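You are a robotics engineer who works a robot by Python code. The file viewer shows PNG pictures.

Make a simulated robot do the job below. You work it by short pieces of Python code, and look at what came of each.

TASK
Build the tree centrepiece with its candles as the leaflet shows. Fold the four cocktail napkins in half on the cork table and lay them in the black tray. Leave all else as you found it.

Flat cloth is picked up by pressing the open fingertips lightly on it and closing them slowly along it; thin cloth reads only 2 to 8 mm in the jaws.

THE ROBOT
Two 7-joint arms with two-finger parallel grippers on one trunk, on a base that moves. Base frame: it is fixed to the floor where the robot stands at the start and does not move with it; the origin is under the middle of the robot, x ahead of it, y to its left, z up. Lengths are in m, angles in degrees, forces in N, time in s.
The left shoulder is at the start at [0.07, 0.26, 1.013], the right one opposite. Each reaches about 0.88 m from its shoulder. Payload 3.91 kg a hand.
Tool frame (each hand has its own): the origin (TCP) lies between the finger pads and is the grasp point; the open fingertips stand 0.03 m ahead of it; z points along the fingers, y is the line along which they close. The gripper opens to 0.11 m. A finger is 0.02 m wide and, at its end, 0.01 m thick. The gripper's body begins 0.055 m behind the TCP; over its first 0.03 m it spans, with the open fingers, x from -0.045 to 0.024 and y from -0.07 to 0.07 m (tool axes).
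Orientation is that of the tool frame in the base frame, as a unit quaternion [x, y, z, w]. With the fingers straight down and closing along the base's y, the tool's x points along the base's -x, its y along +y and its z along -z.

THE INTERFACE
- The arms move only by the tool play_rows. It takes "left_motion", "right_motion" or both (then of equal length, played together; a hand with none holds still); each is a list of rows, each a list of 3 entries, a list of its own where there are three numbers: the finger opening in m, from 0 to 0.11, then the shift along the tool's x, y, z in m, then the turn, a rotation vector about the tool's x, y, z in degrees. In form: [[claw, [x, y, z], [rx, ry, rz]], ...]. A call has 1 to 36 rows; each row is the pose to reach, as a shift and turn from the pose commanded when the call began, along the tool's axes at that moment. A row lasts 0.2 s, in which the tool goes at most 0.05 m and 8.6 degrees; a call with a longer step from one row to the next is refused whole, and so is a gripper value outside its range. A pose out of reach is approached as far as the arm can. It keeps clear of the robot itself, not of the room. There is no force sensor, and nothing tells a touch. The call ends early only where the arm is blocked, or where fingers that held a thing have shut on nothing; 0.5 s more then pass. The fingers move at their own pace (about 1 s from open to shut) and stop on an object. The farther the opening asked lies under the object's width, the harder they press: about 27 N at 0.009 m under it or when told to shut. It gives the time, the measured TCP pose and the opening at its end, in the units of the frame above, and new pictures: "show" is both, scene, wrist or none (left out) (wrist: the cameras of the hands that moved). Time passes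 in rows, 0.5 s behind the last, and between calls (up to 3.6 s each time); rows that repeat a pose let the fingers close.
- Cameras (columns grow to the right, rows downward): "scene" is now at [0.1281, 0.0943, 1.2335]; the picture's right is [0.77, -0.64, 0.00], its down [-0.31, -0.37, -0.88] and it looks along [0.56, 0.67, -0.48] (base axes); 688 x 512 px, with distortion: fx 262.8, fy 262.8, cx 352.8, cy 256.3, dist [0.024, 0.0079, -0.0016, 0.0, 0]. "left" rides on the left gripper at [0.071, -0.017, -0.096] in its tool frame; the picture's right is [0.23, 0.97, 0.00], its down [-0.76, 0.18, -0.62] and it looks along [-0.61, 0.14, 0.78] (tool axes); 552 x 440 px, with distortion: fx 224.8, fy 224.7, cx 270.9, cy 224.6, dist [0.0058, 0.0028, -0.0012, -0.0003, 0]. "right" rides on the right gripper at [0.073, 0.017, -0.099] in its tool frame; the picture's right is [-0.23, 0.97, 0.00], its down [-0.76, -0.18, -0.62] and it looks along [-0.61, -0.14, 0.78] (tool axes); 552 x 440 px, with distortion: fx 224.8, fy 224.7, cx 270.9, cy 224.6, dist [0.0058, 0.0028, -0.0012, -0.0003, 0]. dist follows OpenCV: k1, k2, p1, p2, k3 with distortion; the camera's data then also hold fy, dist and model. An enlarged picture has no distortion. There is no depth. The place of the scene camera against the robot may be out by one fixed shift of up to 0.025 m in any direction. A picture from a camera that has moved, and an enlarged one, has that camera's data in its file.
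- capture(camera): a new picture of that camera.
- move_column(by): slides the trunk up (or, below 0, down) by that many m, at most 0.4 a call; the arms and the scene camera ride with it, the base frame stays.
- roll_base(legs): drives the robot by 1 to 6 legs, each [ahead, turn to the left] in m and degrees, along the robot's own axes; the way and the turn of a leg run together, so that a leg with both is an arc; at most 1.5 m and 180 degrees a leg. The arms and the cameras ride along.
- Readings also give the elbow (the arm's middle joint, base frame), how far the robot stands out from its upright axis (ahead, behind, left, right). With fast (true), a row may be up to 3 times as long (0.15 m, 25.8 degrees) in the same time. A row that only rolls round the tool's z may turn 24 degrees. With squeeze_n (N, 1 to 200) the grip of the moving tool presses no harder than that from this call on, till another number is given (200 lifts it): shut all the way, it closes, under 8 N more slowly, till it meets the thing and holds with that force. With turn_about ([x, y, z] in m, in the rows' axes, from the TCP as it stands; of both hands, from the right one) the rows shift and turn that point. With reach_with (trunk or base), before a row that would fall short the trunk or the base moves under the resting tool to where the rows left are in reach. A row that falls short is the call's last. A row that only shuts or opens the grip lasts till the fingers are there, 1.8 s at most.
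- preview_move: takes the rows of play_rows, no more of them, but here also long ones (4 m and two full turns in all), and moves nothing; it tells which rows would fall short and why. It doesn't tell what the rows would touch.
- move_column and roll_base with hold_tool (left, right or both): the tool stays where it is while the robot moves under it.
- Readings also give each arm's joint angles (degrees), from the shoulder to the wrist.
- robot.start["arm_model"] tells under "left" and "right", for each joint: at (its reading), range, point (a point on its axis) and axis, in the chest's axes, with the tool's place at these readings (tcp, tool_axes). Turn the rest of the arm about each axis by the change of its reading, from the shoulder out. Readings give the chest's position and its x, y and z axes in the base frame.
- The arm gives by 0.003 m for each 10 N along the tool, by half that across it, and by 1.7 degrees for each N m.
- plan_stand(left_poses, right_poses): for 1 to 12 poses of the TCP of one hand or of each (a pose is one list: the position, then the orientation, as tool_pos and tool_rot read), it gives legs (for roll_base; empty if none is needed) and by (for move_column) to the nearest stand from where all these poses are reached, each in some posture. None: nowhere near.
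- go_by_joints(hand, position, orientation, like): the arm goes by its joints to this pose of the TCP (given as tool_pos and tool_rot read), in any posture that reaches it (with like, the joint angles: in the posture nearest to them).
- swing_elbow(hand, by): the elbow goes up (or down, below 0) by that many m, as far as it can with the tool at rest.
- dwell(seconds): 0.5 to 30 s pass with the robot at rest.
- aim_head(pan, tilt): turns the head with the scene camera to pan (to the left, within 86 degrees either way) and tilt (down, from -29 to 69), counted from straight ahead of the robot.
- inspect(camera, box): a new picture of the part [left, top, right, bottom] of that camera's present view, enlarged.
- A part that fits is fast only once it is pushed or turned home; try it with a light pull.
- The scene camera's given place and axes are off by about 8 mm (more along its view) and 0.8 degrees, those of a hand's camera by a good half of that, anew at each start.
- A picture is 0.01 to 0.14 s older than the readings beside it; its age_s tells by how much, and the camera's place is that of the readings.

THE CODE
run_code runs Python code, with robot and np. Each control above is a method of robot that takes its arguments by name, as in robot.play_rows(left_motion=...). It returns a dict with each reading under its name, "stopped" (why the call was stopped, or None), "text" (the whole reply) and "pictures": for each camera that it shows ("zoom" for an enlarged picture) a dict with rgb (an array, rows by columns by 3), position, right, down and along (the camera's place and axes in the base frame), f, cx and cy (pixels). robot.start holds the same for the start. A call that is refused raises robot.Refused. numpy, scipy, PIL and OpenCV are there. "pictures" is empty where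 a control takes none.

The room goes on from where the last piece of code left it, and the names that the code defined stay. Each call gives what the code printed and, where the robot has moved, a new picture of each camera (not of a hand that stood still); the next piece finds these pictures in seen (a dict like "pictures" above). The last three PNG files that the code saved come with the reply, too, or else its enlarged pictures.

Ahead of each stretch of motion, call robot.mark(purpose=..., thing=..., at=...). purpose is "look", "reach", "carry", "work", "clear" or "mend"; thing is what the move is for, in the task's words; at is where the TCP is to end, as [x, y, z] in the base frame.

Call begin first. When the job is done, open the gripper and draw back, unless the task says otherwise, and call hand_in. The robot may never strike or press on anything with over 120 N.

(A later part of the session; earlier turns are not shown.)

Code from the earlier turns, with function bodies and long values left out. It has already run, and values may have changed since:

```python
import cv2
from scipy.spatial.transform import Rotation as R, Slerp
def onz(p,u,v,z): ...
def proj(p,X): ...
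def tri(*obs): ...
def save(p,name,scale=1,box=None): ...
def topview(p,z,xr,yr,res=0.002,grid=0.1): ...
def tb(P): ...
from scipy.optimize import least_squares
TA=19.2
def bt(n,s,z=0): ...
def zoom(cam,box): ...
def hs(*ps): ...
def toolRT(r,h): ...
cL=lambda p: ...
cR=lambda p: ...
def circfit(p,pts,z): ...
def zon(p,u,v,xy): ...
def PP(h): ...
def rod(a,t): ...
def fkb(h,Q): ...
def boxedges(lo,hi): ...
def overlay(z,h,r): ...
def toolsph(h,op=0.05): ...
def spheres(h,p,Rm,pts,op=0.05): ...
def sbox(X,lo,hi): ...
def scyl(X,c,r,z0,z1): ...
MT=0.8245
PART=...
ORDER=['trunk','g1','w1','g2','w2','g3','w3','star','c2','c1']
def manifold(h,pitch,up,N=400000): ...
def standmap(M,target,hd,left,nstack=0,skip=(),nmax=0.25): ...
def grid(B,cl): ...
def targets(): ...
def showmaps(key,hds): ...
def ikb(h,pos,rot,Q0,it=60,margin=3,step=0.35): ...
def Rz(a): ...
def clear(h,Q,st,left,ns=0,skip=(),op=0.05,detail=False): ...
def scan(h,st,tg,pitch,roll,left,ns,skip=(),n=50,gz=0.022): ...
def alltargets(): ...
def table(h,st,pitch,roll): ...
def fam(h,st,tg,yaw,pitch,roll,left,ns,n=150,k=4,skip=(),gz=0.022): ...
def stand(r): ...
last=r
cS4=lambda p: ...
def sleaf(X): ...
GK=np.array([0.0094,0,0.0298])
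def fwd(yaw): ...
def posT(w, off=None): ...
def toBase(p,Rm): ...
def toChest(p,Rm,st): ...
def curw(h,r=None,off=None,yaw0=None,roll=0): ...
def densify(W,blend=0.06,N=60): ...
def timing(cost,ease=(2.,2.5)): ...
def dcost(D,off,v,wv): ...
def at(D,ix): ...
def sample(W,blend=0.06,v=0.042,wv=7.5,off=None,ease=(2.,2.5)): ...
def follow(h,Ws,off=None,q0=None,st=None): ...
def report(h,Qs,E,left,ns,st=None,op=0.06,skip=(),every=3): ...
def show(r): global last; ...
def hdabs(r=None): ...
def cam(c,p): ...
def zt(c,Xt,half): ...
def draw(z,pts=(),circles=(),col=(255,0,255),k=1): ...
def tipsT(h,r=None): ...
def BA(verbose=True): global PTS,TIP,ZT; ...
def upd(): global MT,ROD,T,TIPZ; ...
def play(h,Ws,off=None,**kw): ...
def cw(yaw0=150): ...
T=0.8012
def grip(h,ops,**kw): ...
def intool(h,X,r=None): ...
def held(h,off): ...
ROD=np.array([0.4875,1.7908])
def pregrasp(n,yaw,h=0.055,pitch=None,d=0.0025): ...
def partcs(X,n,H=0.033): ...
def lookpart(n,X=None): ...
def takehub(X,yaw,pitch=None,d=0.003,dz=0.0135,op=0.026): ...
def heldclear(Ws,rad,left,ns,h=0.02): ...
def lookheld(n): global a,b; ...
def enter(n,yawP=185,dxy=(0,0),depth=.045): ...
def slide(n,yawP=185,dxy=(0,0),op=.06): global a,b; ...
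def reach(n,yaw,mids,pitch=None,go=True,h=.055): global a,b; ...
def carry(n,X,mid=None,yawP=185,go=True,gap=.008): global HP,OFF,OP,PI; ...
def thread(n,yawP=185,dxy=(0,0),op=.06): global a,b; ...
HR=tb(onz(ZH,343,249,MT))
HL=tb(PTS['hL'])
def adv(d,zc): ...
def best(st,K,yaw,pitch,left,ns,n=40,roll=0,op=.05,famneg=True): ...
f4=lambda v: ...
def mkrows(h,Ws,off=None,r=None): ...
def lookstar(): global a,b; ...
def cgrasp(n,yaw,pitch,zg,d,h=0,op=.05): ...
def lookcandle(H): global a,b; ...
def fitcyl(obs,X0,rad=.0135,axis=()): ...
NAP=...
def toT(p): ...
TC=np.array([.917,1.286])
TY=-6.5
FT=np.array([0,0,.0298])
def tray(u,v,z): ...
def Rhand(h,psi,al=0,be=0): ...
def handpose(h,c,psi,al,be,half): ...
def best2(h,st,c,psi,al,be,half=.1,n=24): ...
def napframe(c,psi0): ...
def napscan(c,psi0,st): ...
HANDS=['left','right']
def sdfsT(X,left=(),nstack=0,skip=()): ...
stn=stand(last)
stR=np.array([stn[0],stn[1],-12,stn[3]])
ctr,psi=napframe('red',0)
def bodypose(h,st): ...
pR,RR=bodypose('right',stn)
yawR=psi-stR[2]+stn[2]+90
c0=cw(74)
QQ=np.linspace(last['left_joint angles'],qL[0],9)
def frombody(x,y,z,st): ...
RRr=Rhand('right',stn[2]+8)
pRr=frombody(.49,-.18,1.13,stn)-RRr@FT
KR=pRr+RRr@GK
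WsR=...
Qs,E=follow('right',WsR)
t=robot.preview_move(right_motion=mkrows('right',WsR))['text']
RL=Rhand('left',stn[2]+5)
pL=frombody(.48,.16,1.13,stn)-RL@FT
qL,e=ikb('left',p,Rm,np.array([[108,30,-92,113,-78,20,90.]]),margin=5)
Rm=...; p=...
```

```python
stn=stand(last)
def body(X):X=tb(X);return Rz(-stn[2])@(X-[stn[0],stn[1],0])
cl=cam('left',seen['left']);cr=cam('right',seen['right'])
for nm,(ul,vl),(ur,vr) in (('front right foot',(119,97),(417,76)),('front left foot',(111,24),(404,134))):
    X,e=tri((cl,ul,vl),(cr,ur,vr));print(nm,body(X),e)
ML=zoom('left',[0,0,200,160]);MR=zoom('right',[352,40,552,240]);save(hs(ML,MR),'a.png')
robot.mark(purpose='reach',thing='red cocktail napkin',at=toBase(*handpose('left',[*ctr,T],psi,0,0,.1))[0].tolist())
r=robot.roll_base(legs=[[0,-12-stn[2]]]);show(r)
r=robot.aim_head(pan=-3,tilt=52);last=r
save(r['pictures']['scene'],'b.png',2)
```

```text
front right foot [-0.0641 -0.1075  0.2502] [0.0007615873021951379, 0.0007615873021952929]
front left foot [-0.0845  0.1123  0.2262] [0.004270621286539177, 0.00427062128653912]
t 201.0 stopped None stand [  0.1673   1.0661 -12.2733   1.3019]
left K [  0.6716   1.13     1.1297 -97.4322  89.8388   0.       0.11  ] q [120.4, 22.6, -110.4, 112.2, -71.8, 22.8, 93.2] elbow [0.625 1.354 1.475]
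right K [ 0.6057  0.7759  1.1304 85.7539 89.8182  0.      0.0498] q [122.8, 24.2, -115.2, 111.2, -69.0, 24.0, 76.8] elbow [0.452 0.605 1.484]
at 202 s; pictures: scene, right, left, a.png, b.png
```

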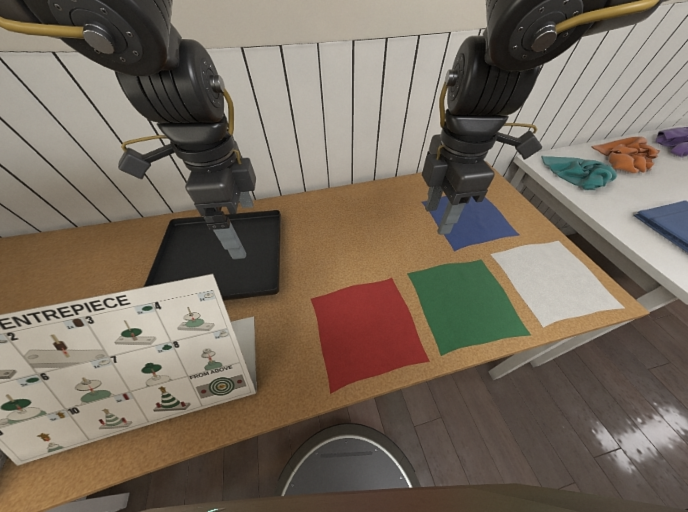

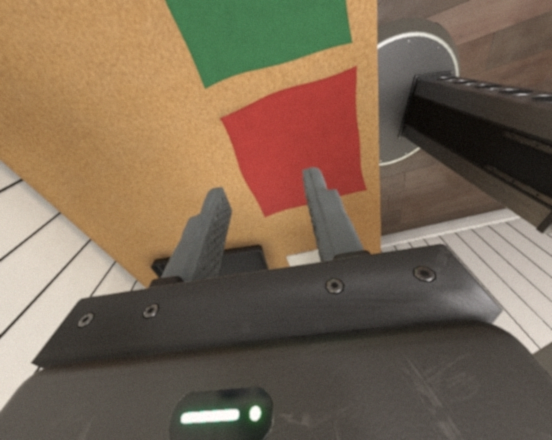

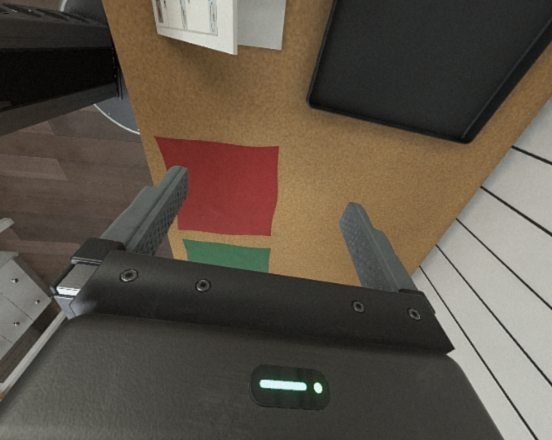

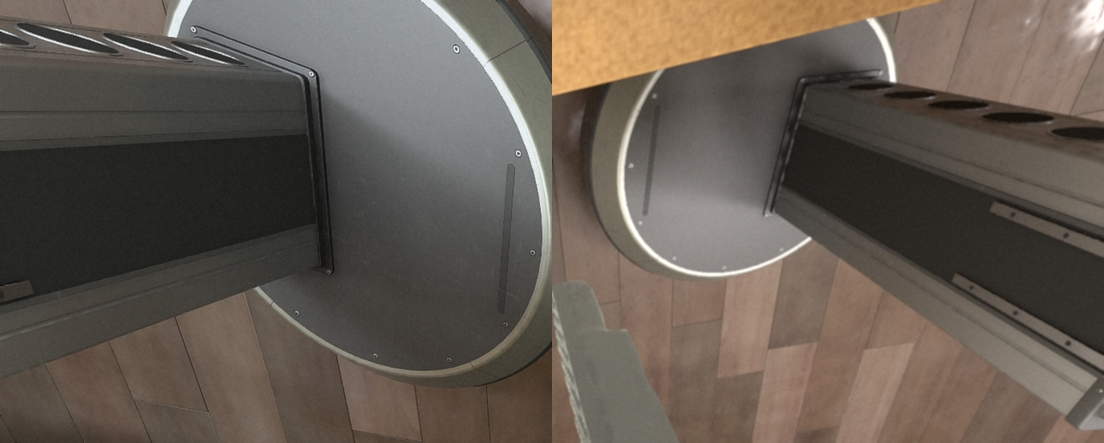

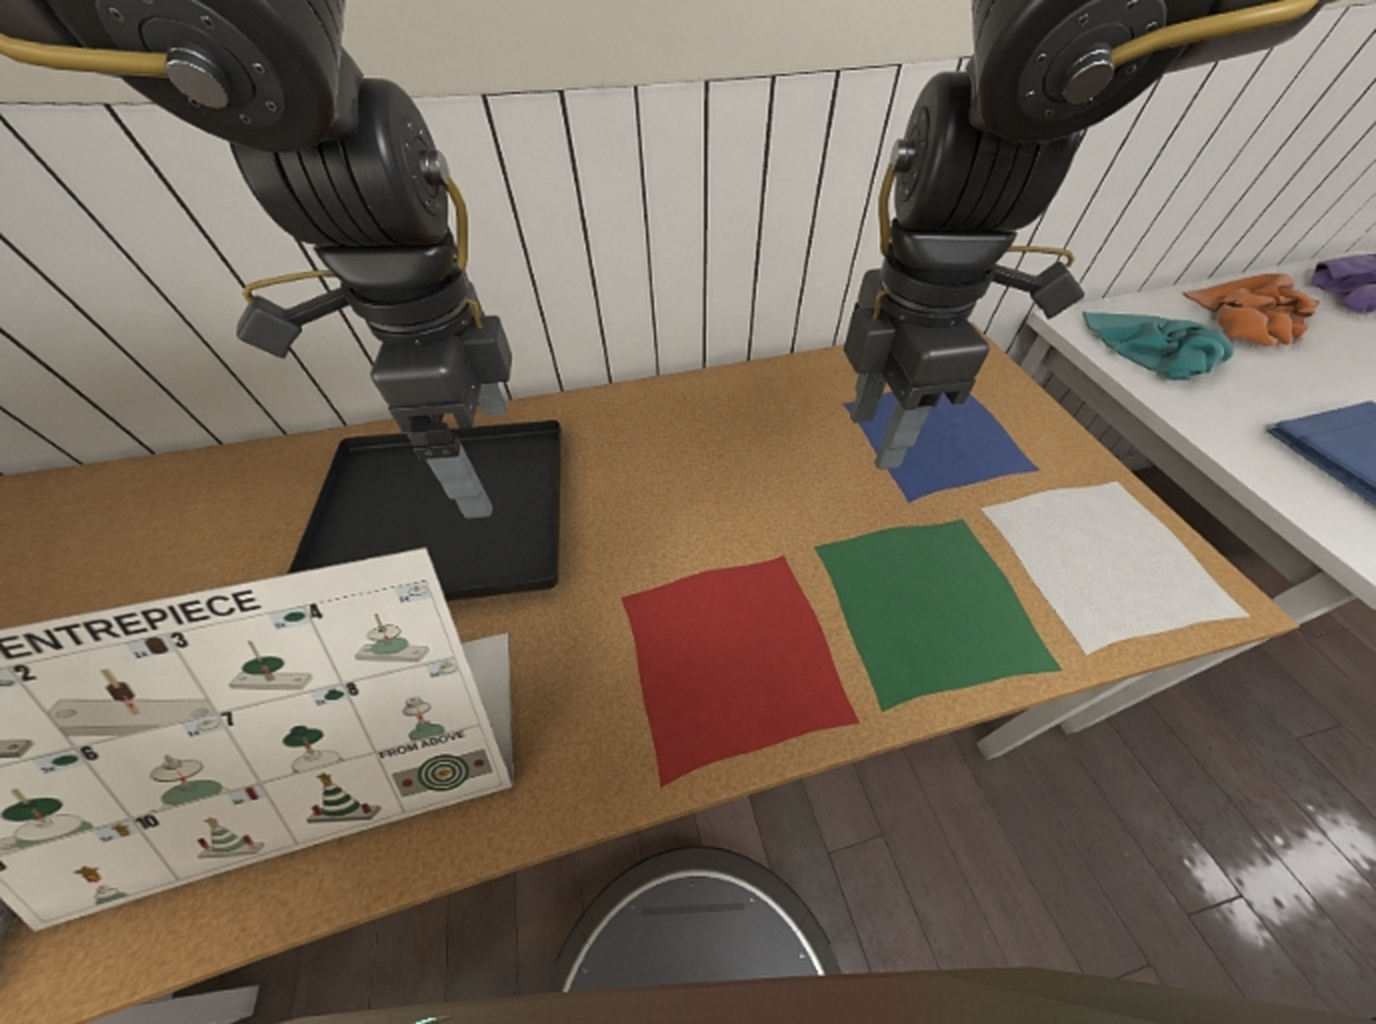

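```python
def shot(c):return cam(c,robot.capture(camera=c)['pictures'][c])
def zbox(c,nr,sr,z):
    p=shot(c);uv=proj(p,[bt(n,s,z) for n in nr for s in sr]);H,W=p['rgb'].shape[:2]
    b=[max(0,uv[:,0].min()),max(0,uv[:,1].min()),min(W,uv[:,0].max()),min(H,uv[:,1].max())];return cam(c,zoom(c,b))
def tv(c,nr,sr,z,res=.001,grid=.05):return topview(toT(zbox(c,nr,sr,z)),z,nr,sr,res,grid)
save(tv('scene',(.38,1.08),(.14,1.1),T+.001,.001),'a.png')
TL=zbox('left',(.72,1.1),(1.07,1.3),.82);TS=zbox('scene',(.72,1.12),(1.07,1.5),.82)
def gam(p,g=.5):return {'rgb':(255*(p['rgb']/255.)**g).astype(np.uint8)}
save(gam(TL),'b.png',2);save(gam(TS),'c.png',2)
```

```text
at 202 s; pictures: a.png, b.png, c.png
```

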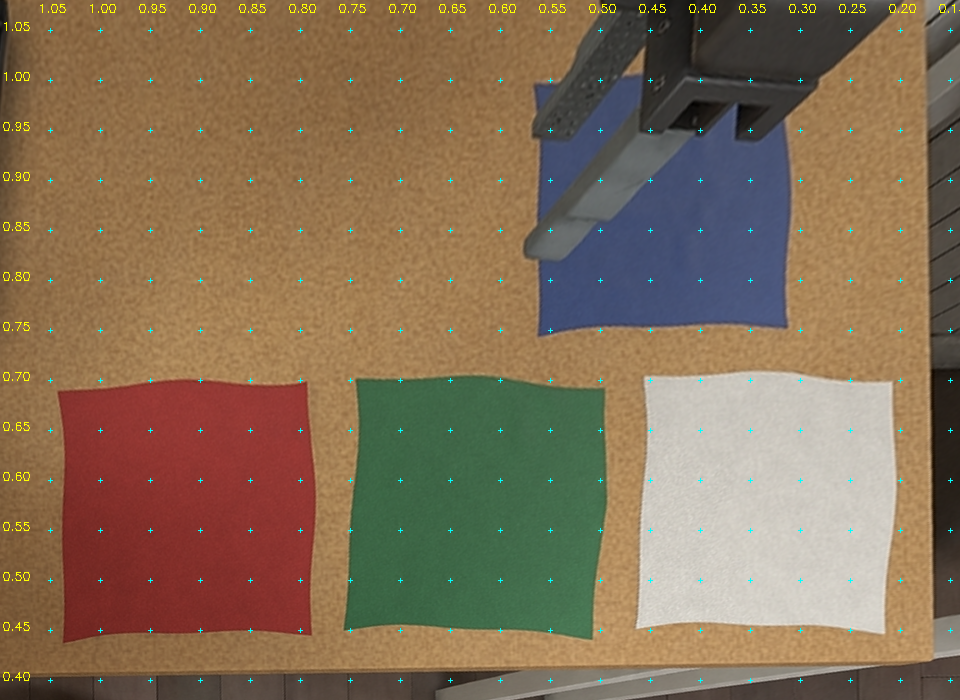

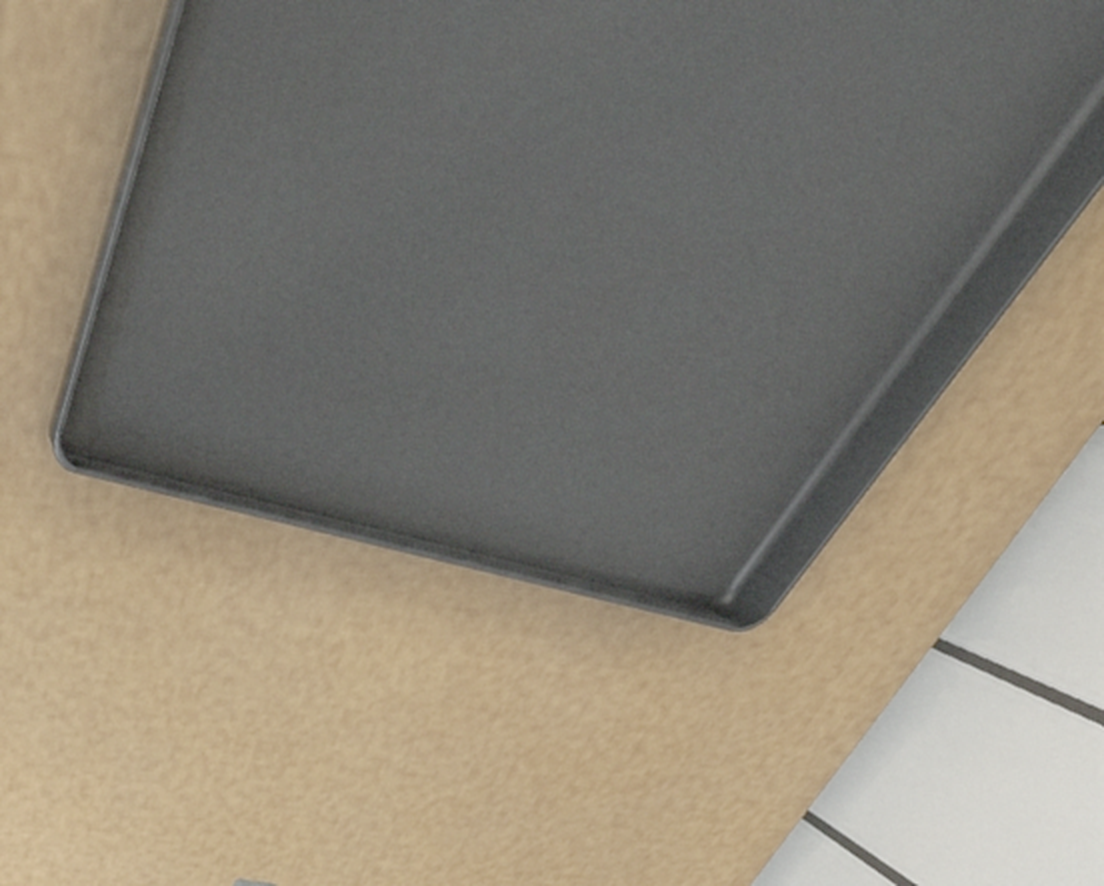

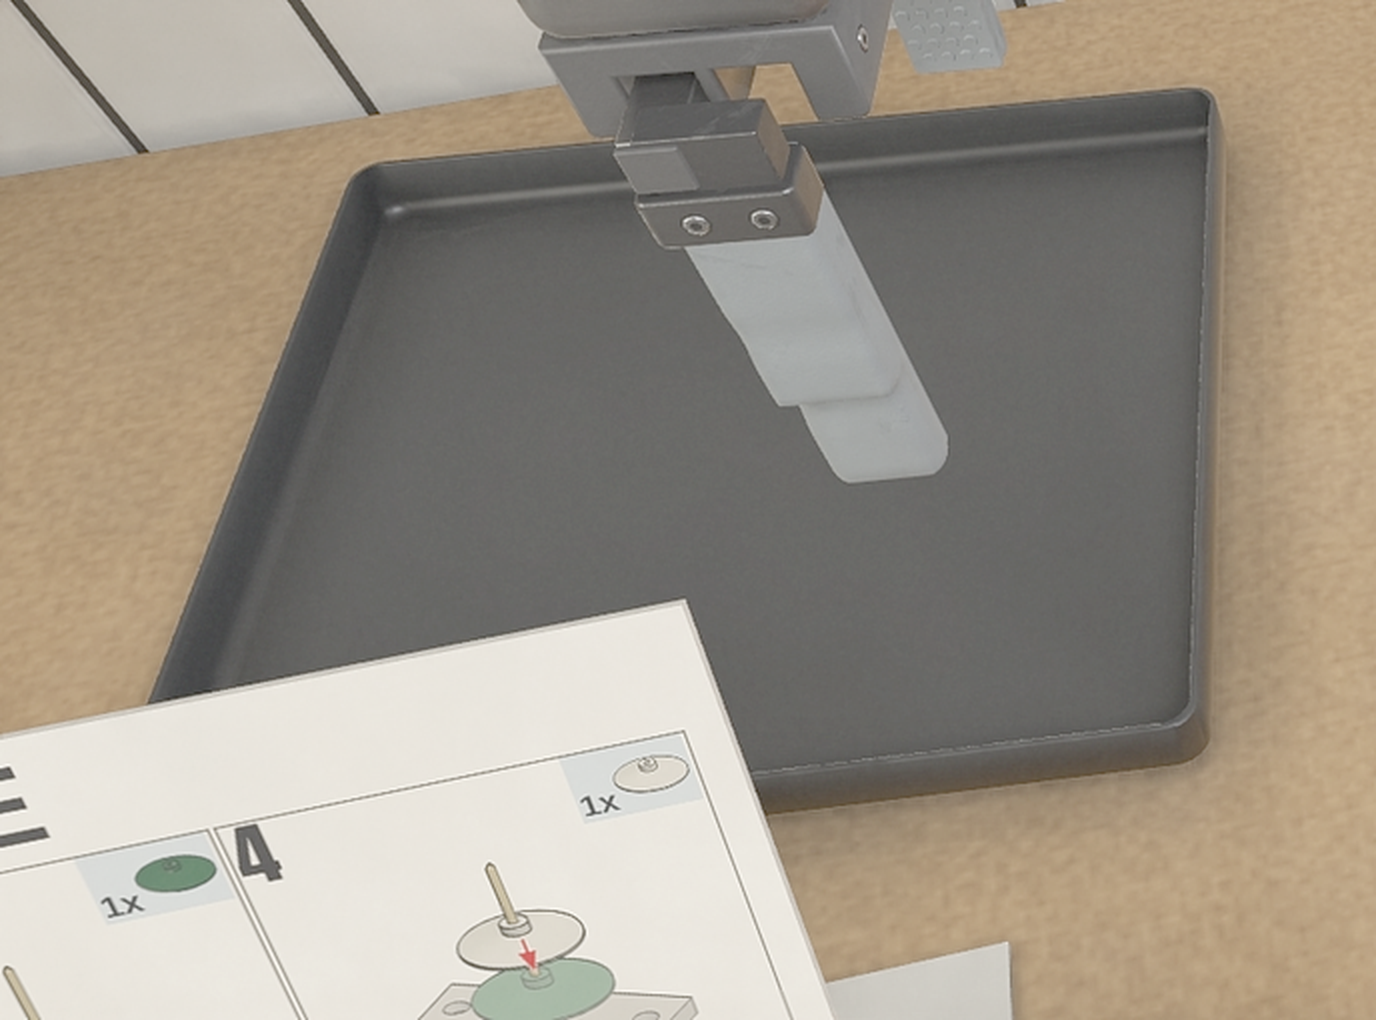

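```python
for nm,l,s in (('FR',(62,458),(1187,718)),('BR',(757,623),(1207,96)),('BRfloor',(726,598),(1203,130))):
    X,e=tri((TL,l[0]/2,l[1]/2),(TS,s[0]/2,s[1]/2));print(nm,tb(X),e)
print('BL',tb(onz(TS,362/2,170/2,.828)))
# single-hand state: [n,s,z of fingertip centre, psi, alpha, beta, opening]
def hpose(h,w):
    Rm=Rhand(h,w[3],w[4],w[5]);return np.array(w[:3])-Rm@FT,Rm
def hcur(h,psi0=0,r=None):
    r=r or last;p,Rm=toolRT(r,h);p=Rz(-TA)@p;Rm=Rz(-TA)@Rm
    s=least_squares(lambda x:R.from_matrix(Rhand(h,*x).T@Rm).as_rotvec(),[psi0,0,0]).x
    return np.array([*(p+Rm@FT),*s,r[h+'_opening']])
def pair(c,psi,al=0,half=.1,op=.05,be=0):
    return np.r_[np.array(c)+fwd(psi+90)*half,psi,al,be,op,np.array(c)-fwd(psi+90)*half,psi,al,be,op]
def pcur(psi0=0,op=None):
    w=np.r_[hcur('left',psi0),hcur('right',psi0)]
    if op is not None:w[6]=w[13]=op
    return w
def psample(W,blend=.05,v=.042,wv=7.5,ease=(2.,2.5),N=40):
    W=np.array(W,float);sc=np.tile([1,1,1,.005,.005,.005,.1],2)/np.sqrt(2);bl=np.broadcast_to(blend,len(W));out=[W[0]];L=np.linalg.norm(np.diff(W,axis=0)*sc,axis=1)
    for i in range(1,len(W)):
        if i<len(W)-1 and bl[i]>0:
            a=W[i]+(W[i-1]-W[i])*min(bl[i]/L[i-1],.5 if i>1 else .9);b=W[i]+(W[i+1]-W[i])*min(bl[i]/L[i],.5 if i<len(W)-2 else .9)
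            out+=list(np.linspace(out[-1],a,N)[1:]);out+=[(1-t)**2*a+2*t*(1-t)*W[i]+t*t*b for t in np.linspace(0,1,N)[1:]]
        else:out+=list(np.linspace(out[-1],W[i],N)[1:])
    D=np.array(out);cost=np.full(len(D)-1,1e-9)
    for h,k in(('left',0),('right',7)):
        PR=[hpose(h,w[k:k+7]) for w in D];P=np.array([a for a,b in PR]);Rs=R.from_matrix(np.array([b for a,b in PR]))
        cost=np.maximum(cost,np.maximum(np.linalg.norm(np.diff(P,axis=0),axis=1)/v,np.degrees((Rs[1:]*Rs[:-1].inv()).magnitude())/wv))
    return list(at(D,timing(cost,ease)))
def prows(Ws):
    out={}
    for h,k in(('left',0),('right',7)):
        p0,R0_=toolRT(last,h);rows=[]
        for w in Ws:
            p,Rm=toBase(*hpose(h,w[k:k+7]));rows.append([float(np.clip(w[k+6],0,.11)),(R0_.T@(p-p0)).tolist(),np.degrees(R.from_matrix(R0_.T@Rm).as_rotvec()).tolist()])
        out[h+'_motion']=rows
    return out
def pcheck(Ws,st=None,q0=None,every=0,op=.03):
    st=stand(last) if st is None else st;res={};C=[];ok=True
    for h,k in(('left',0),('right',7)):
        q=np.array(last[h+'_joint angles'] if q0 is None else q0[h],float)[None];Qs=[];E=[]
        for w in Ws:
            p,Rm=toChest(*hpose(h,w[k:k+7]),st);q,e=ikb(h,p,Rm,q,it=25,margin=2,step=.08);Qs.append(q[0]);E.append(e[0])
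        Qs=np.array(Qs);E=np.array(E);print(h,end=' ');report(h,Qs,E,[],0,st=st,op=op,every=every);res[h]=Qs[-1]
        p,Rm,pts,_=fkb(h,Qs);C.append(spheres(h,p,Rm,pts,op));a_,t_,_=clear(h,Qs,st,[],0,op=op);ok&=E.max()<.002 and a_.min()>.025 and t_.min()>.012
    d=(np.linalg.norm(C[0][0][:,:,None]-C[1][0][:,None],axis=-1)-C[0][1][:,None]-C[1][1][None]).min();print('arm to arm %.3f'%d)
    res['ok']=bool(ok and d>.015);return res
def pshow(r):
    global last
    last=r;st=stand(r);print('t',r['time_s'],'stopped',r['stopped'],'stand',st.round(4))
    for h in HANDS:print(h,hcur(h,st[2]).round(4),'q',r[h+'_joint angles'],'elbow',tb(r[h+'_elbow']).round(3))
def pplay(Ws,**kw):
    r=robot.play_rows(**prows(Ws),**kw);pshow(r)
    if r['stopped']:print(r['text'])
    return r
def ppre(Ws):
    t=robot.preview_move(**prows(Ws))['text'];print(t);return 'fall short' not in t
def pmark(purpose,thing,w):robot.mark(purpose=purpose,thing=thing,at=toBase(*hpose('right',w[7:]))[0].tolist())
ctr=np.array([.572,.914]);psi=1.3;HALF=.1;OPN=.056
Ws=psample([pcur(),pair([*ctr+[.01,0],1.0],psi,0,HALF+.01,OPN),pair([*ctr,T+.04],psi,0,HALF,OPN)],blend=.08)
res=pcheck(Ws,every=3)
if res['ok'] and ppre(Ws):
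    pmark('reach','red cocktail napkin',pair([*ctr,T],psi));r=pplay(Ws)
```

```text
FR [0.7348 1.1269 0.8235] [0.0024819352086975803, 0.0024819352086973417]
BR [1.0546 1.0923 0.8251] [0.0020944910618030527, 0.002094491061803225]
BRfloor [1.0459 1.0976 0.8125] [0.0011600355635032326, 0.0011600355635036682]
BL [1.0906 1.4433 0.828 ]
left 0 [ 119.   22. -110.  113.  -71.   21.   96.] [0.63 1.35 1.47] e0.000 arm 0.235 leaf tool 0.121 leaf self 0.27
3 [ 109.   11. -110.  117.  -67.   10.  116.] [0.65 1.27 1.41] e0.000 arm 0.188 leaf tool 0.109 leaf self 0.23
6 [  96.    2. -116.  111.  -64.   -4.  120.] [0.66 1.21 1.33] e0.000 arm 0.150 leaf tool 0.094 leaf self 0.20
9 [  86.   -0. -122.  102.  -60.  -10.  114.] [0.65 1.2  1.26] e0.000 arm 0.111 leaf tool 0.079 table self 0.20
rows 10 max err 0.0000 min arm 0.111 leaf min tool 0.079 table @9 max dq 7.0
right 0 [ 122.   24. -115.  112.  -68.   22.   77.] [0.46 0.6  1.48] e0.000 arm 0.441 leaf tool 0.356 table self 0.27
3 [ 112.   23. -118.  116.  -64.   11.   78.] [0.48 0.61 1.43] e0.000 arm 0.389 leaf tool 0.273 table self 0.28
6 [  99.   19. -123.  112.  -59.   -3.   76.] [0.51 0.62 1.34] e0.000 arm 0.290 table tool 0.162 table self 0.27
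9 [  89.   17. -127.  104.  -54.   -9.   71.] [0.52 0.63 1.28] e0.000 arm 0.207 table tool 0.079 table self 0.26
rows 10 max err 0.0000 min arm 0.207 table min tool 0.079 table @9 max dq 5.0
arm to arm 0.078
every row is in reach
t 204.8 stopped None stand [  0.167    1.0652 -12.2328   1.303 ]
left [ 0.5702  1.0138  0.8404  1.1633  0.0286 -0.1595  0.0578] q [87.3, -1.7, -124.5, 101.8, -56.8, -9.2, 114.9] elbow [0.65  1.189 1.268]
right [ 0.5743  0.8136  0.8412  1.323   0.1306 -0.1883  0.0568] q [86.9, 18.2, -123.1, 104.1, -57.5, -10.9, 70.0] elbow [0.518 0.627 1.266]
at 205 s; pictures: scene, right, left
```

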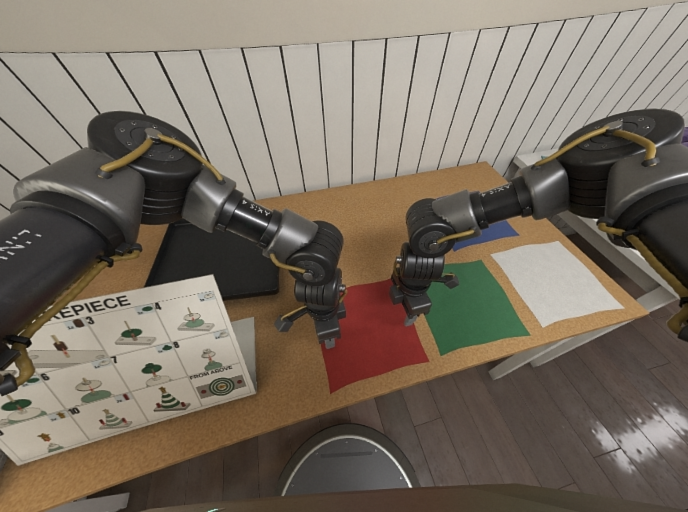

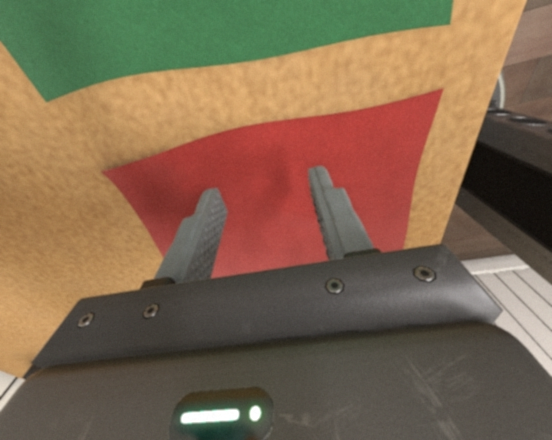

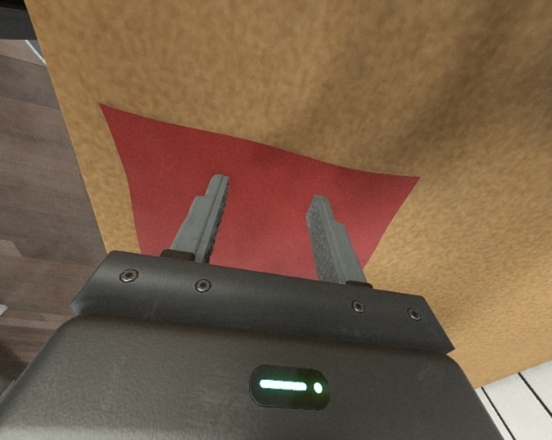

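```python
def cmask(rgb,c):
    hsv=cv2.cvtColor(cv2.GaussianBlur(rgb,(0,0),1.2),cv2.COLOR_RGB2HSV).astype(int);H,S,V=hsv[...,0],hsv[...,1],hsv[...,2]
    m={'red':((H<6)|(H>165))&(S>60),'green':(H>45)&(H<90)&(S>50),'blue':(H>100)&(H<130)&(S>60),'white':(S<45)&(V>110)}[c]
    return cv2.morphologyEx(m.astype(np.uint8),cv2.MORPH_OPEN,np.ones((3,3)))
def corner(camn,c,X,out,half=45):
    z=zt(camn,X,half);m=cmask(z['rgb'],c);n,lab,stats,_=cv2.connectedComponentsWithStats(m)
    u0,v0=proj(z,bt(*(np.array(X)-out*.012)))[0];k=lab[int(np.clip(v0,0,m.shape[0]-1)),int(np.clip(u0,0,m.shape[1]-1))]
    if k==0:k=1+stats[1:,4].argmax()
    cont=max(cv2.findContours((lab==k).astype(np.uint8),cv2.RETR_EXTERNAL,cv2.CHAIN_APPROX_NONE)[0],key=len)[:,0]
    P=np.array([tb(onz(z,u,v,X[2])) for u,v in cont[::2]]);i=(P@out).argmax();u,v=cont[::2][i]
    return z,float(u),float(v)
def corners(c,psi):
    Q=NAP[c].copy();Q[:,2]=T+.001;cc=Q.mean(0);res={};ims=[]
    for h,sg in(('left',1),('right',-1)):
        ii=[i for i in range(4) if (Q[i]-cc)@fwd(psi+90)*sg>0];ii.sort(key=lambda i:(Q[i]-cc)@fwd(psi));O=[corner(h,c,Q[i],(Q[i]-cc)/np.linalg.norm(Q[i]-cc)) for i in ii]
        P=np.array([tb(onz(*o,T+.001)) for o in O]);Lk=np.linalg.norm(Q[ii[0]]-Q[ii[1]]);L=np.linalg.norm(P[0]-P[1]);zc=tb(O[0][0]['position'])[2]
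        print(h,P[:,:2].round(4).tolist(),'len %.4f was %.4f -> z %.4f'%(L,Lk,zc-(zc-T-.001)*Lk/L),'mid',P.mean(0)[:2]);res[h]=P
        for z,u,v in O:
            im=z['rgb'].copy();cv2.drawMarker(im,(int(u),int(v)),(255,0,255),cv2.MARKER_CROSS,25,1);ims.append(cv2.resize(im,None,fx=.5,fy=.5))
    save(np.hstack(ims),'a.png');return res
CR=corners('red',psi)
```

```text
left [[0.4419, 1.0343], [0.6929, 1.0401]] len 0.2511 was 0.2505 -> z 0.8026 mid [0.5674 1.0372]
right [[0.4511, 0.7854], [0.7039, 0.7918]] len 0.2528 was 0.2522 -> z 0.8026 mid [0.5775 0.7886]
at 205 s; pictures: a.png
```

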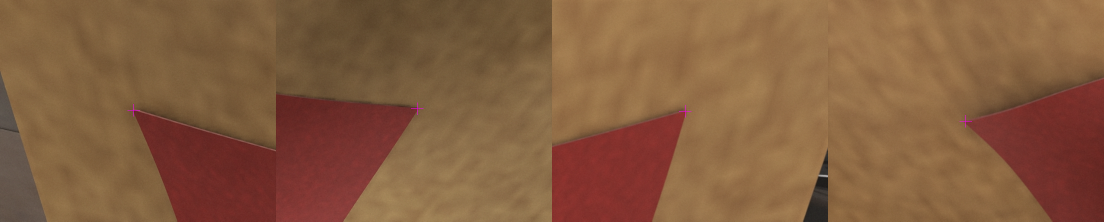

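```python
def midline(CR):
    l,r_=CR['left'].mean(0)[:2],CR['right'].mean(0)[:2];d=l-r_;return (l+r_)/2,np.degrees(np.arctan2(d[1],d[0]))-90
ctr,psi=midline(CR);ctr=ctr+[.001,0];ZP=.7995;print(ctr,psi)
Ws=[pair([*ctr,z],psi,0,HALF,OPN) for z in (.825,.811,.804,.801,ZP)]
r=pplay(Ws)
a=zoom('left',[150,90,400,290]);b=zoom('right',[140,90,390,290]);save(hs(a,b),'a.png')
```

```text
[0.5735 0.9129] 2.3267314579987897
t 206.5 stopped None stand [  0.1664   1.0659 -12.2271   1.303 ]
left [0.569  1.0129 0.8016 2.403  0.0985 0.3488 0.0558] q [82.2, -2.0, -126.3, 96.7, -54.7, -11.8, 112.2] elbow [0.645 1.189 1.234]
right [ 0.5775  0.8139  0.8013  2.4028 -0.034   0.254   0.054 ] q [82.1, 17.4, -124.2, 97.8, -54.2, -11.9, 64.2] elbow [0.516 0.633 1.235]
at 207 s; pictures: scene, right, left, a.png
```

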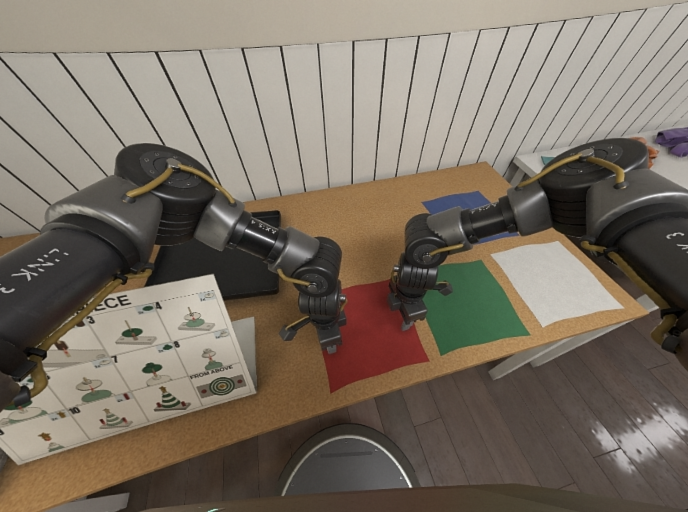

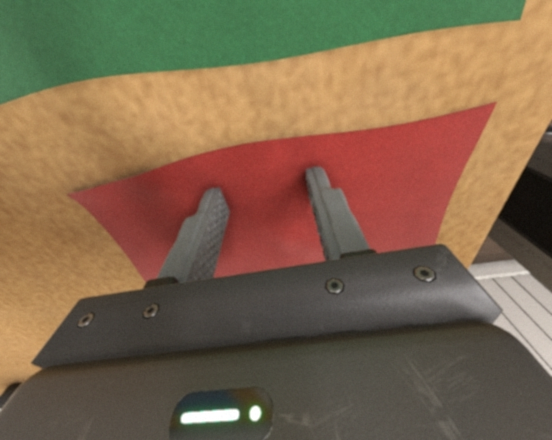

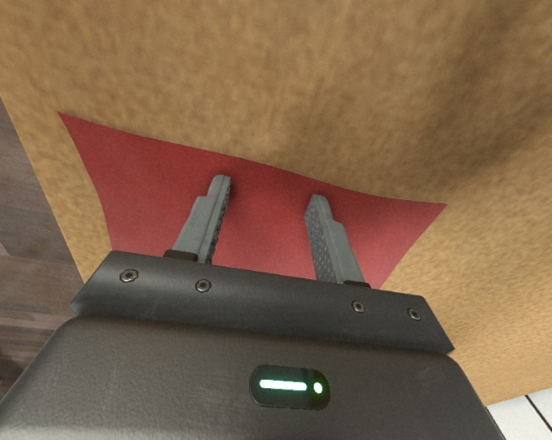

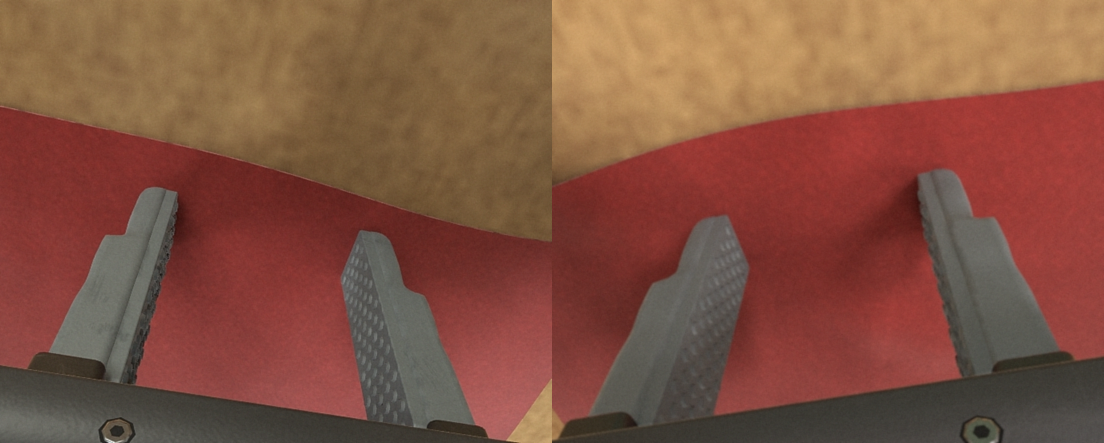

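```python
def pgrip(ops,**kw):
    rows=[[o,[0,0,0],[0,0,0]] for o in ops];r=robot.play_rows(left_motion=rows,right_motion=rows,**kw);pshow(r);return r
pmark('work','red cocktail napkin',pair([*ctr,T],psi))
r=pgrip([.047,.038,.029,.02,.011,0.0],squeeze_n=20)
a=zoom('left',[130,90,410,300]);b=zoom('right',[130,90,410,300]);save(hs(a,b),'a.png');save(zbox('scene',(.42,.72),(.76,1.07),T+.02),'b.png',1.3)
```

```text
t 210.8 stopped None stand [  0.1659   1.0656 -12.2384   1.3029]
left [ 0.568   1.0132  0.8016  2.308  -0.0645 -0.0947  0.002 ] q [82.2, -2.2, -126.1, 96.5, -55.1, -11.5, 112.2] elbow [0.645 1.188 1.233]
right [ 0.5766  0.8141  0.8013  2.5619 -0.0643  0.0949  0.0025] q [82.1, 17.2, -124.2, 97.8, -54.5, -12.1, 64.2] elbow [0.516 0.634 1.235]
at 211 s; pictures: scene, right, left, a.png, b.png
```

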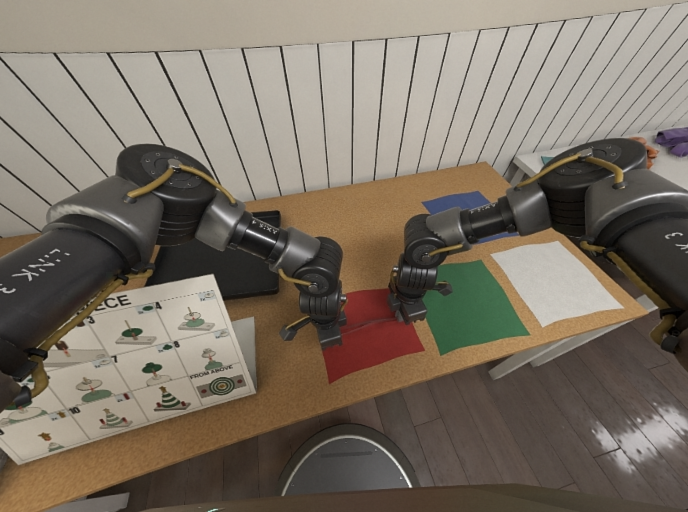

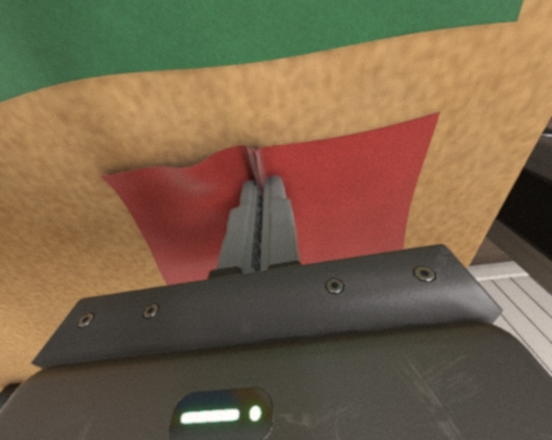

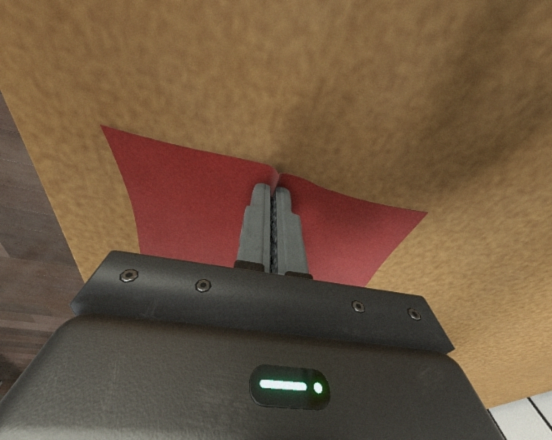

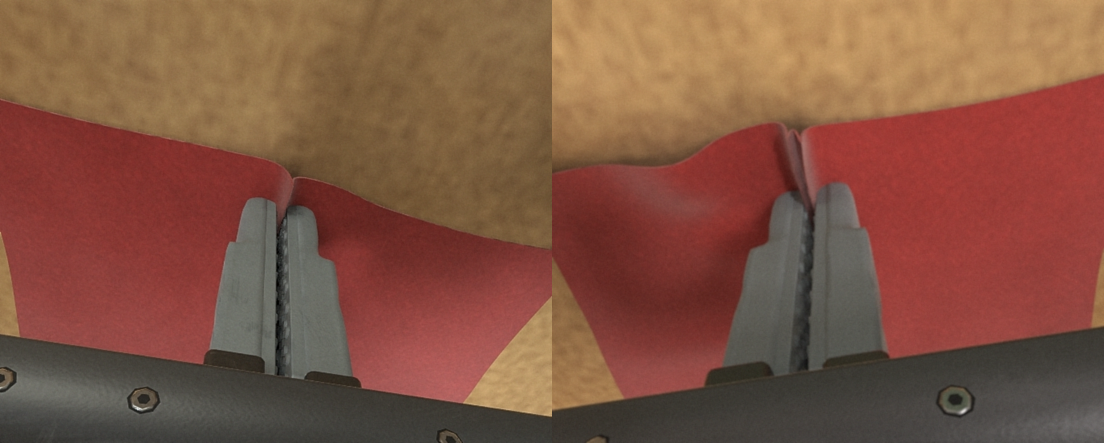

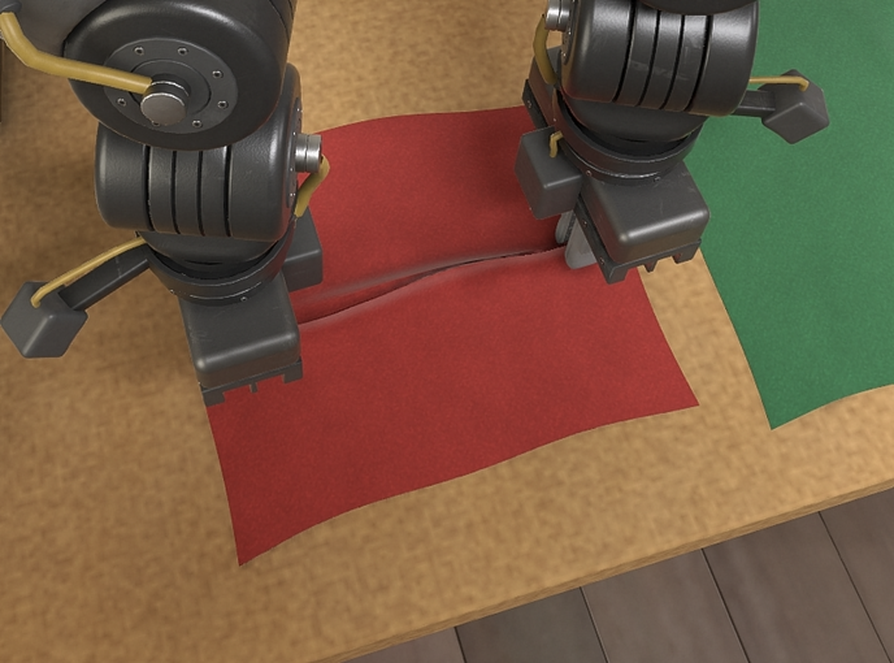

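```python
Ws=psample([pair([*ctr,ZP],psi,0,HALF,0),pair([*ctr,T+.125],psi,0,HALF,0)],v=.025)
res=pcheck(Ws)
r=pplay(Ws)
a=zoom('left',[110,60,430,300]);b=zoom('right',[110,60,430,300]);save(hs(a,b),'a.png');save(zbox('scene',(.45,.7),(.76,1.07),T+.06),'b.png',1.3)
```

```text
left 6 [  97.    1. -117.  111.  -62.   -3.  122.] [0.65 1.2  1.33] e0.000 arm 0.158 leaf tool 0.103 leaf self 0.20
rows 7 max err 0.0000 min arm 0.093 leaf min tool 0.047 table @0 max dq 3.0
right 6 [  96.   21. -118.  112.  -63.   -4.   74.] [0.51 0.62 1.33] e0.000 arm 0.292 table tool 0.164 table self 0.27
rows 7 max err 0.0000 min arm 0.175 table min tool 0.047 table @0 max dq 3.0
arm to arm 0.079
t 212.6 stopped None stand [  0.1671   1.0656 -12.2328   1.3018]
left [0.5696 1.0129 0.9254 2.4029 0.1288 0.1896 0.002 ] q [97.0, 0.4, -117.5, 111.1, -61.7, -3.2, 122.8] elbow [0.654 1.201 1.334]
right [ 0.5787  0.8125  0.9244  2.1488 -0.0646  0.0946  0.0025] q [96.6, 20.5, -119.0, 111.8, -62.8, -3.6, 74.6] elbow [0.513 0.616 1.329]
at 213 s; pictures: scene, right, left, a.png, b.png
```

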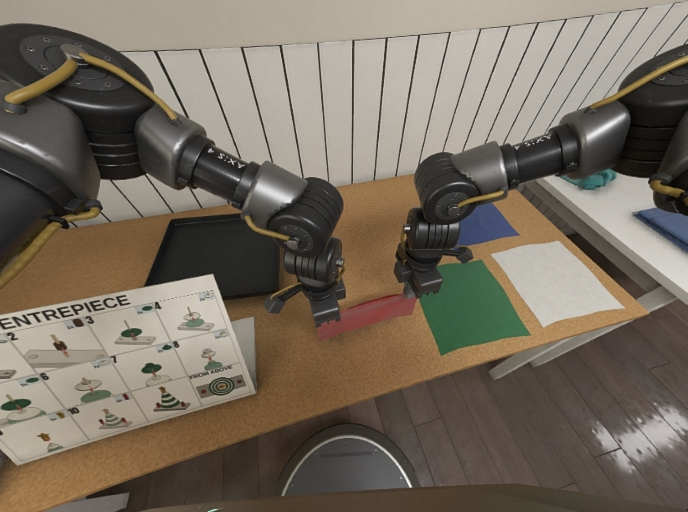

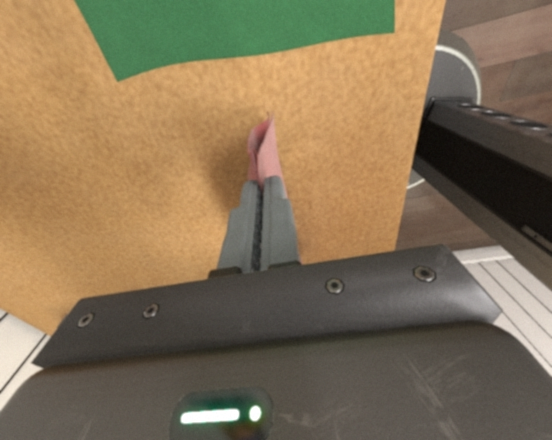

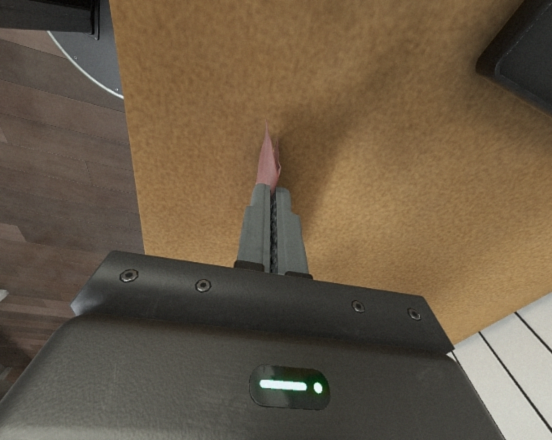

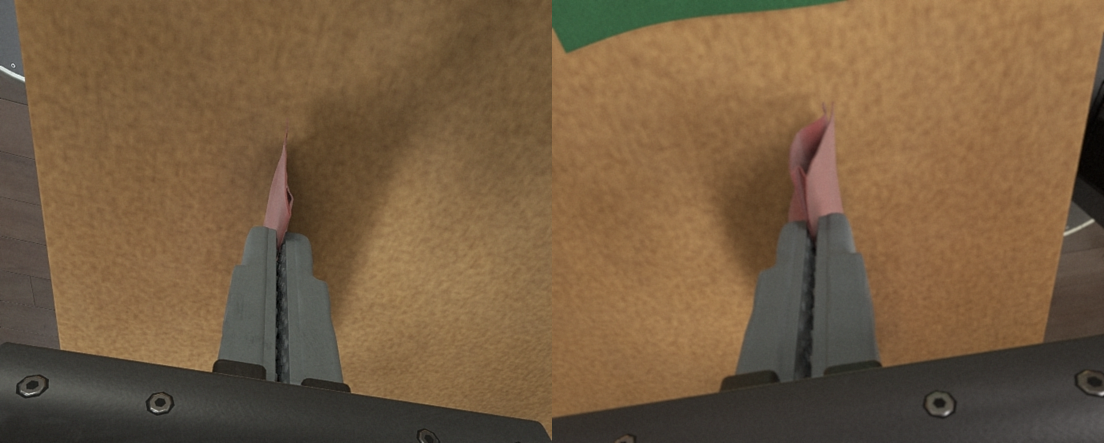

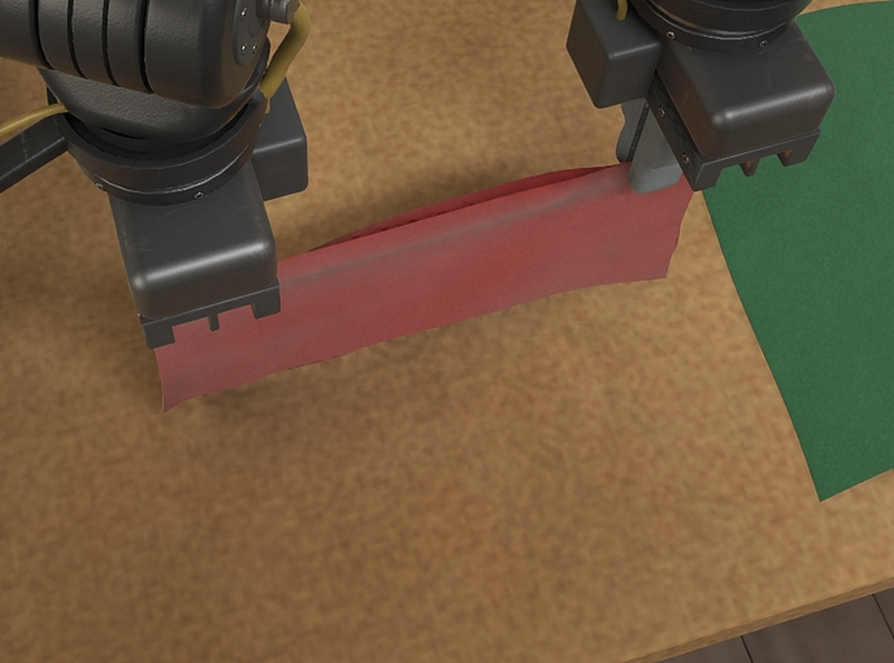

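```python
a=zoom('left',[230,110,310,200]);b=zoom('right',[225,100,305,190]);c=zbox('scene',(.54,.61),(.77,.93),T+.085);d=zbox('scene',(.54,.61),(.92,1.06),T+.04)
save(hs(a,b),'a.png');save(hs(c,d),'b.png')
```

```text
at 214 s; pictures: a.png, b.png
```

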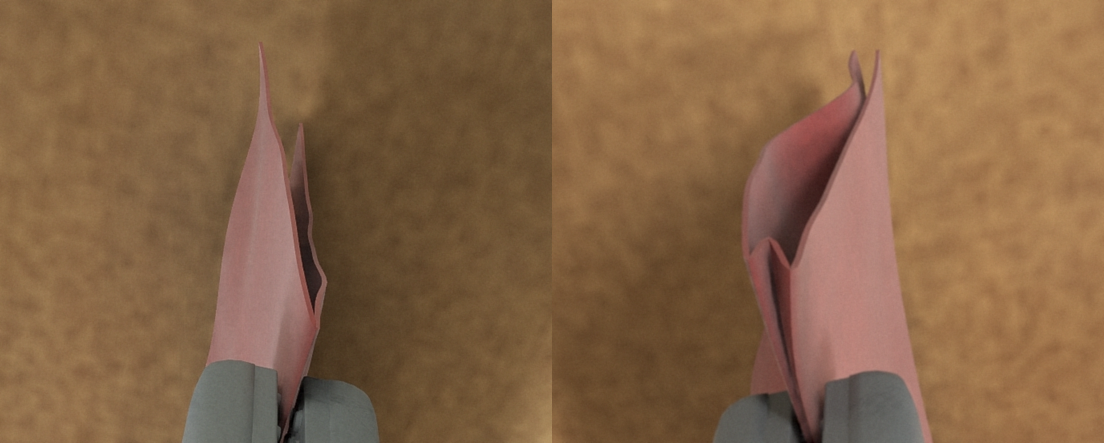

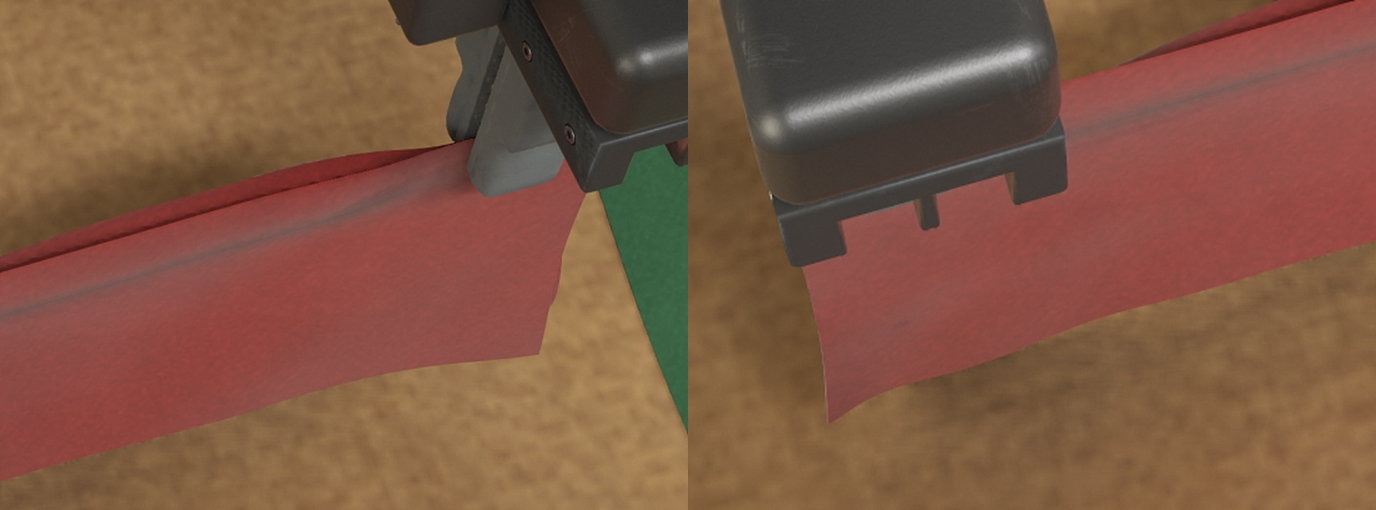

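```python
print(last['text'][:2500])
print(pcur(psi,0))
```

```text
time_s: 212.6
left_tool_pos: [0.2047, 1.1439, 0.9552]
left_tool_rot: [0.562, 0.827, 0.0, 0.002]
left_opening: 0.002
left_joint angles: [97.0, 0.4, -117.5, 111.1, -61.7, -3.2, 122.8]
left_elbow: [0.223, 1.349, 1.334]
right_tool_pos: [0.2793, 0.9576, 0.9542]
right_tool_rot: [0.826, -0.564, -0.001, 0.0]
right_opening: 0.0025
right_joint angles: [96.6, 20.5, -119.0, 111.8, -62.8, -3.6, 74.6]
right_elbow: [0.282, 0.75, 1.329]
left joints allow a turn about the tool's z of: [300.0, -50.0]
right joints allow a turn about the tool's z of: [100.0, -250.0]
trunk travel left (down, up): [-0.812, 0.128]
robot x, y, heading: [-0.1926, 1.0604, 7.0]
stands out: [0.52, 0.28, 0.33, 0.44]
chest position: [-0.1926, 1.0613, 1.3018]
chest axes: [[0.9926, 0.1213, -0.0002], [-0.1213, 0.9926, 0.0], [0.0002, 0.0, 1.0]]
head pan, tilt: [-3.0, 52.0]
[ 0.5696  1.0129  0.9254  2.4029  0.1288  0.1896  0.      0.5787  0.8125  0.9244  2.1488 -0.0646  0.0946  0.    ]
at 214 s; pictures: none, as the robot has not moved
```

```python
save(shot('scene'),'a.png',1.5);save(shot('left'),'b.png',1.5);save(shot('right'),'c.png',1.5)
print(NAP)
```

```text
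{'red': array([[0.4427, 1.0342, 0.8018],
       [0.4498, 0.7857, 0.8017],
       [0.7021, 0.7893, 0.802 ],
       [0.6931, 1.0394, 0.8018]]), 'green': array([[0.4553, 0.7535, 0.8017],
       [0.4451, 0.5049, 0.8017],
       [0.6959, 0.4926, 0.8015],
       [0.7061, 0.7416, 0.8016]]), 'white': array([[0.4575, 0.4608, 0.802 ],
       [0.4525, 0.2124, 0.8024],
       [0.7029, 0.2042, 0.802 ],
       [0.7087, 0.4526, 0.8017]]), 'blue': array([[0.7484, 0.5584, 0.8014],
       [0.7582, 0.3087, 0.8019],
       [1.0049, 0.3162, 0.802 ],
       [0.9999, 0.5637, 0.8019]])}
at 214 s; pictures: a.png, b.png, c.png
```

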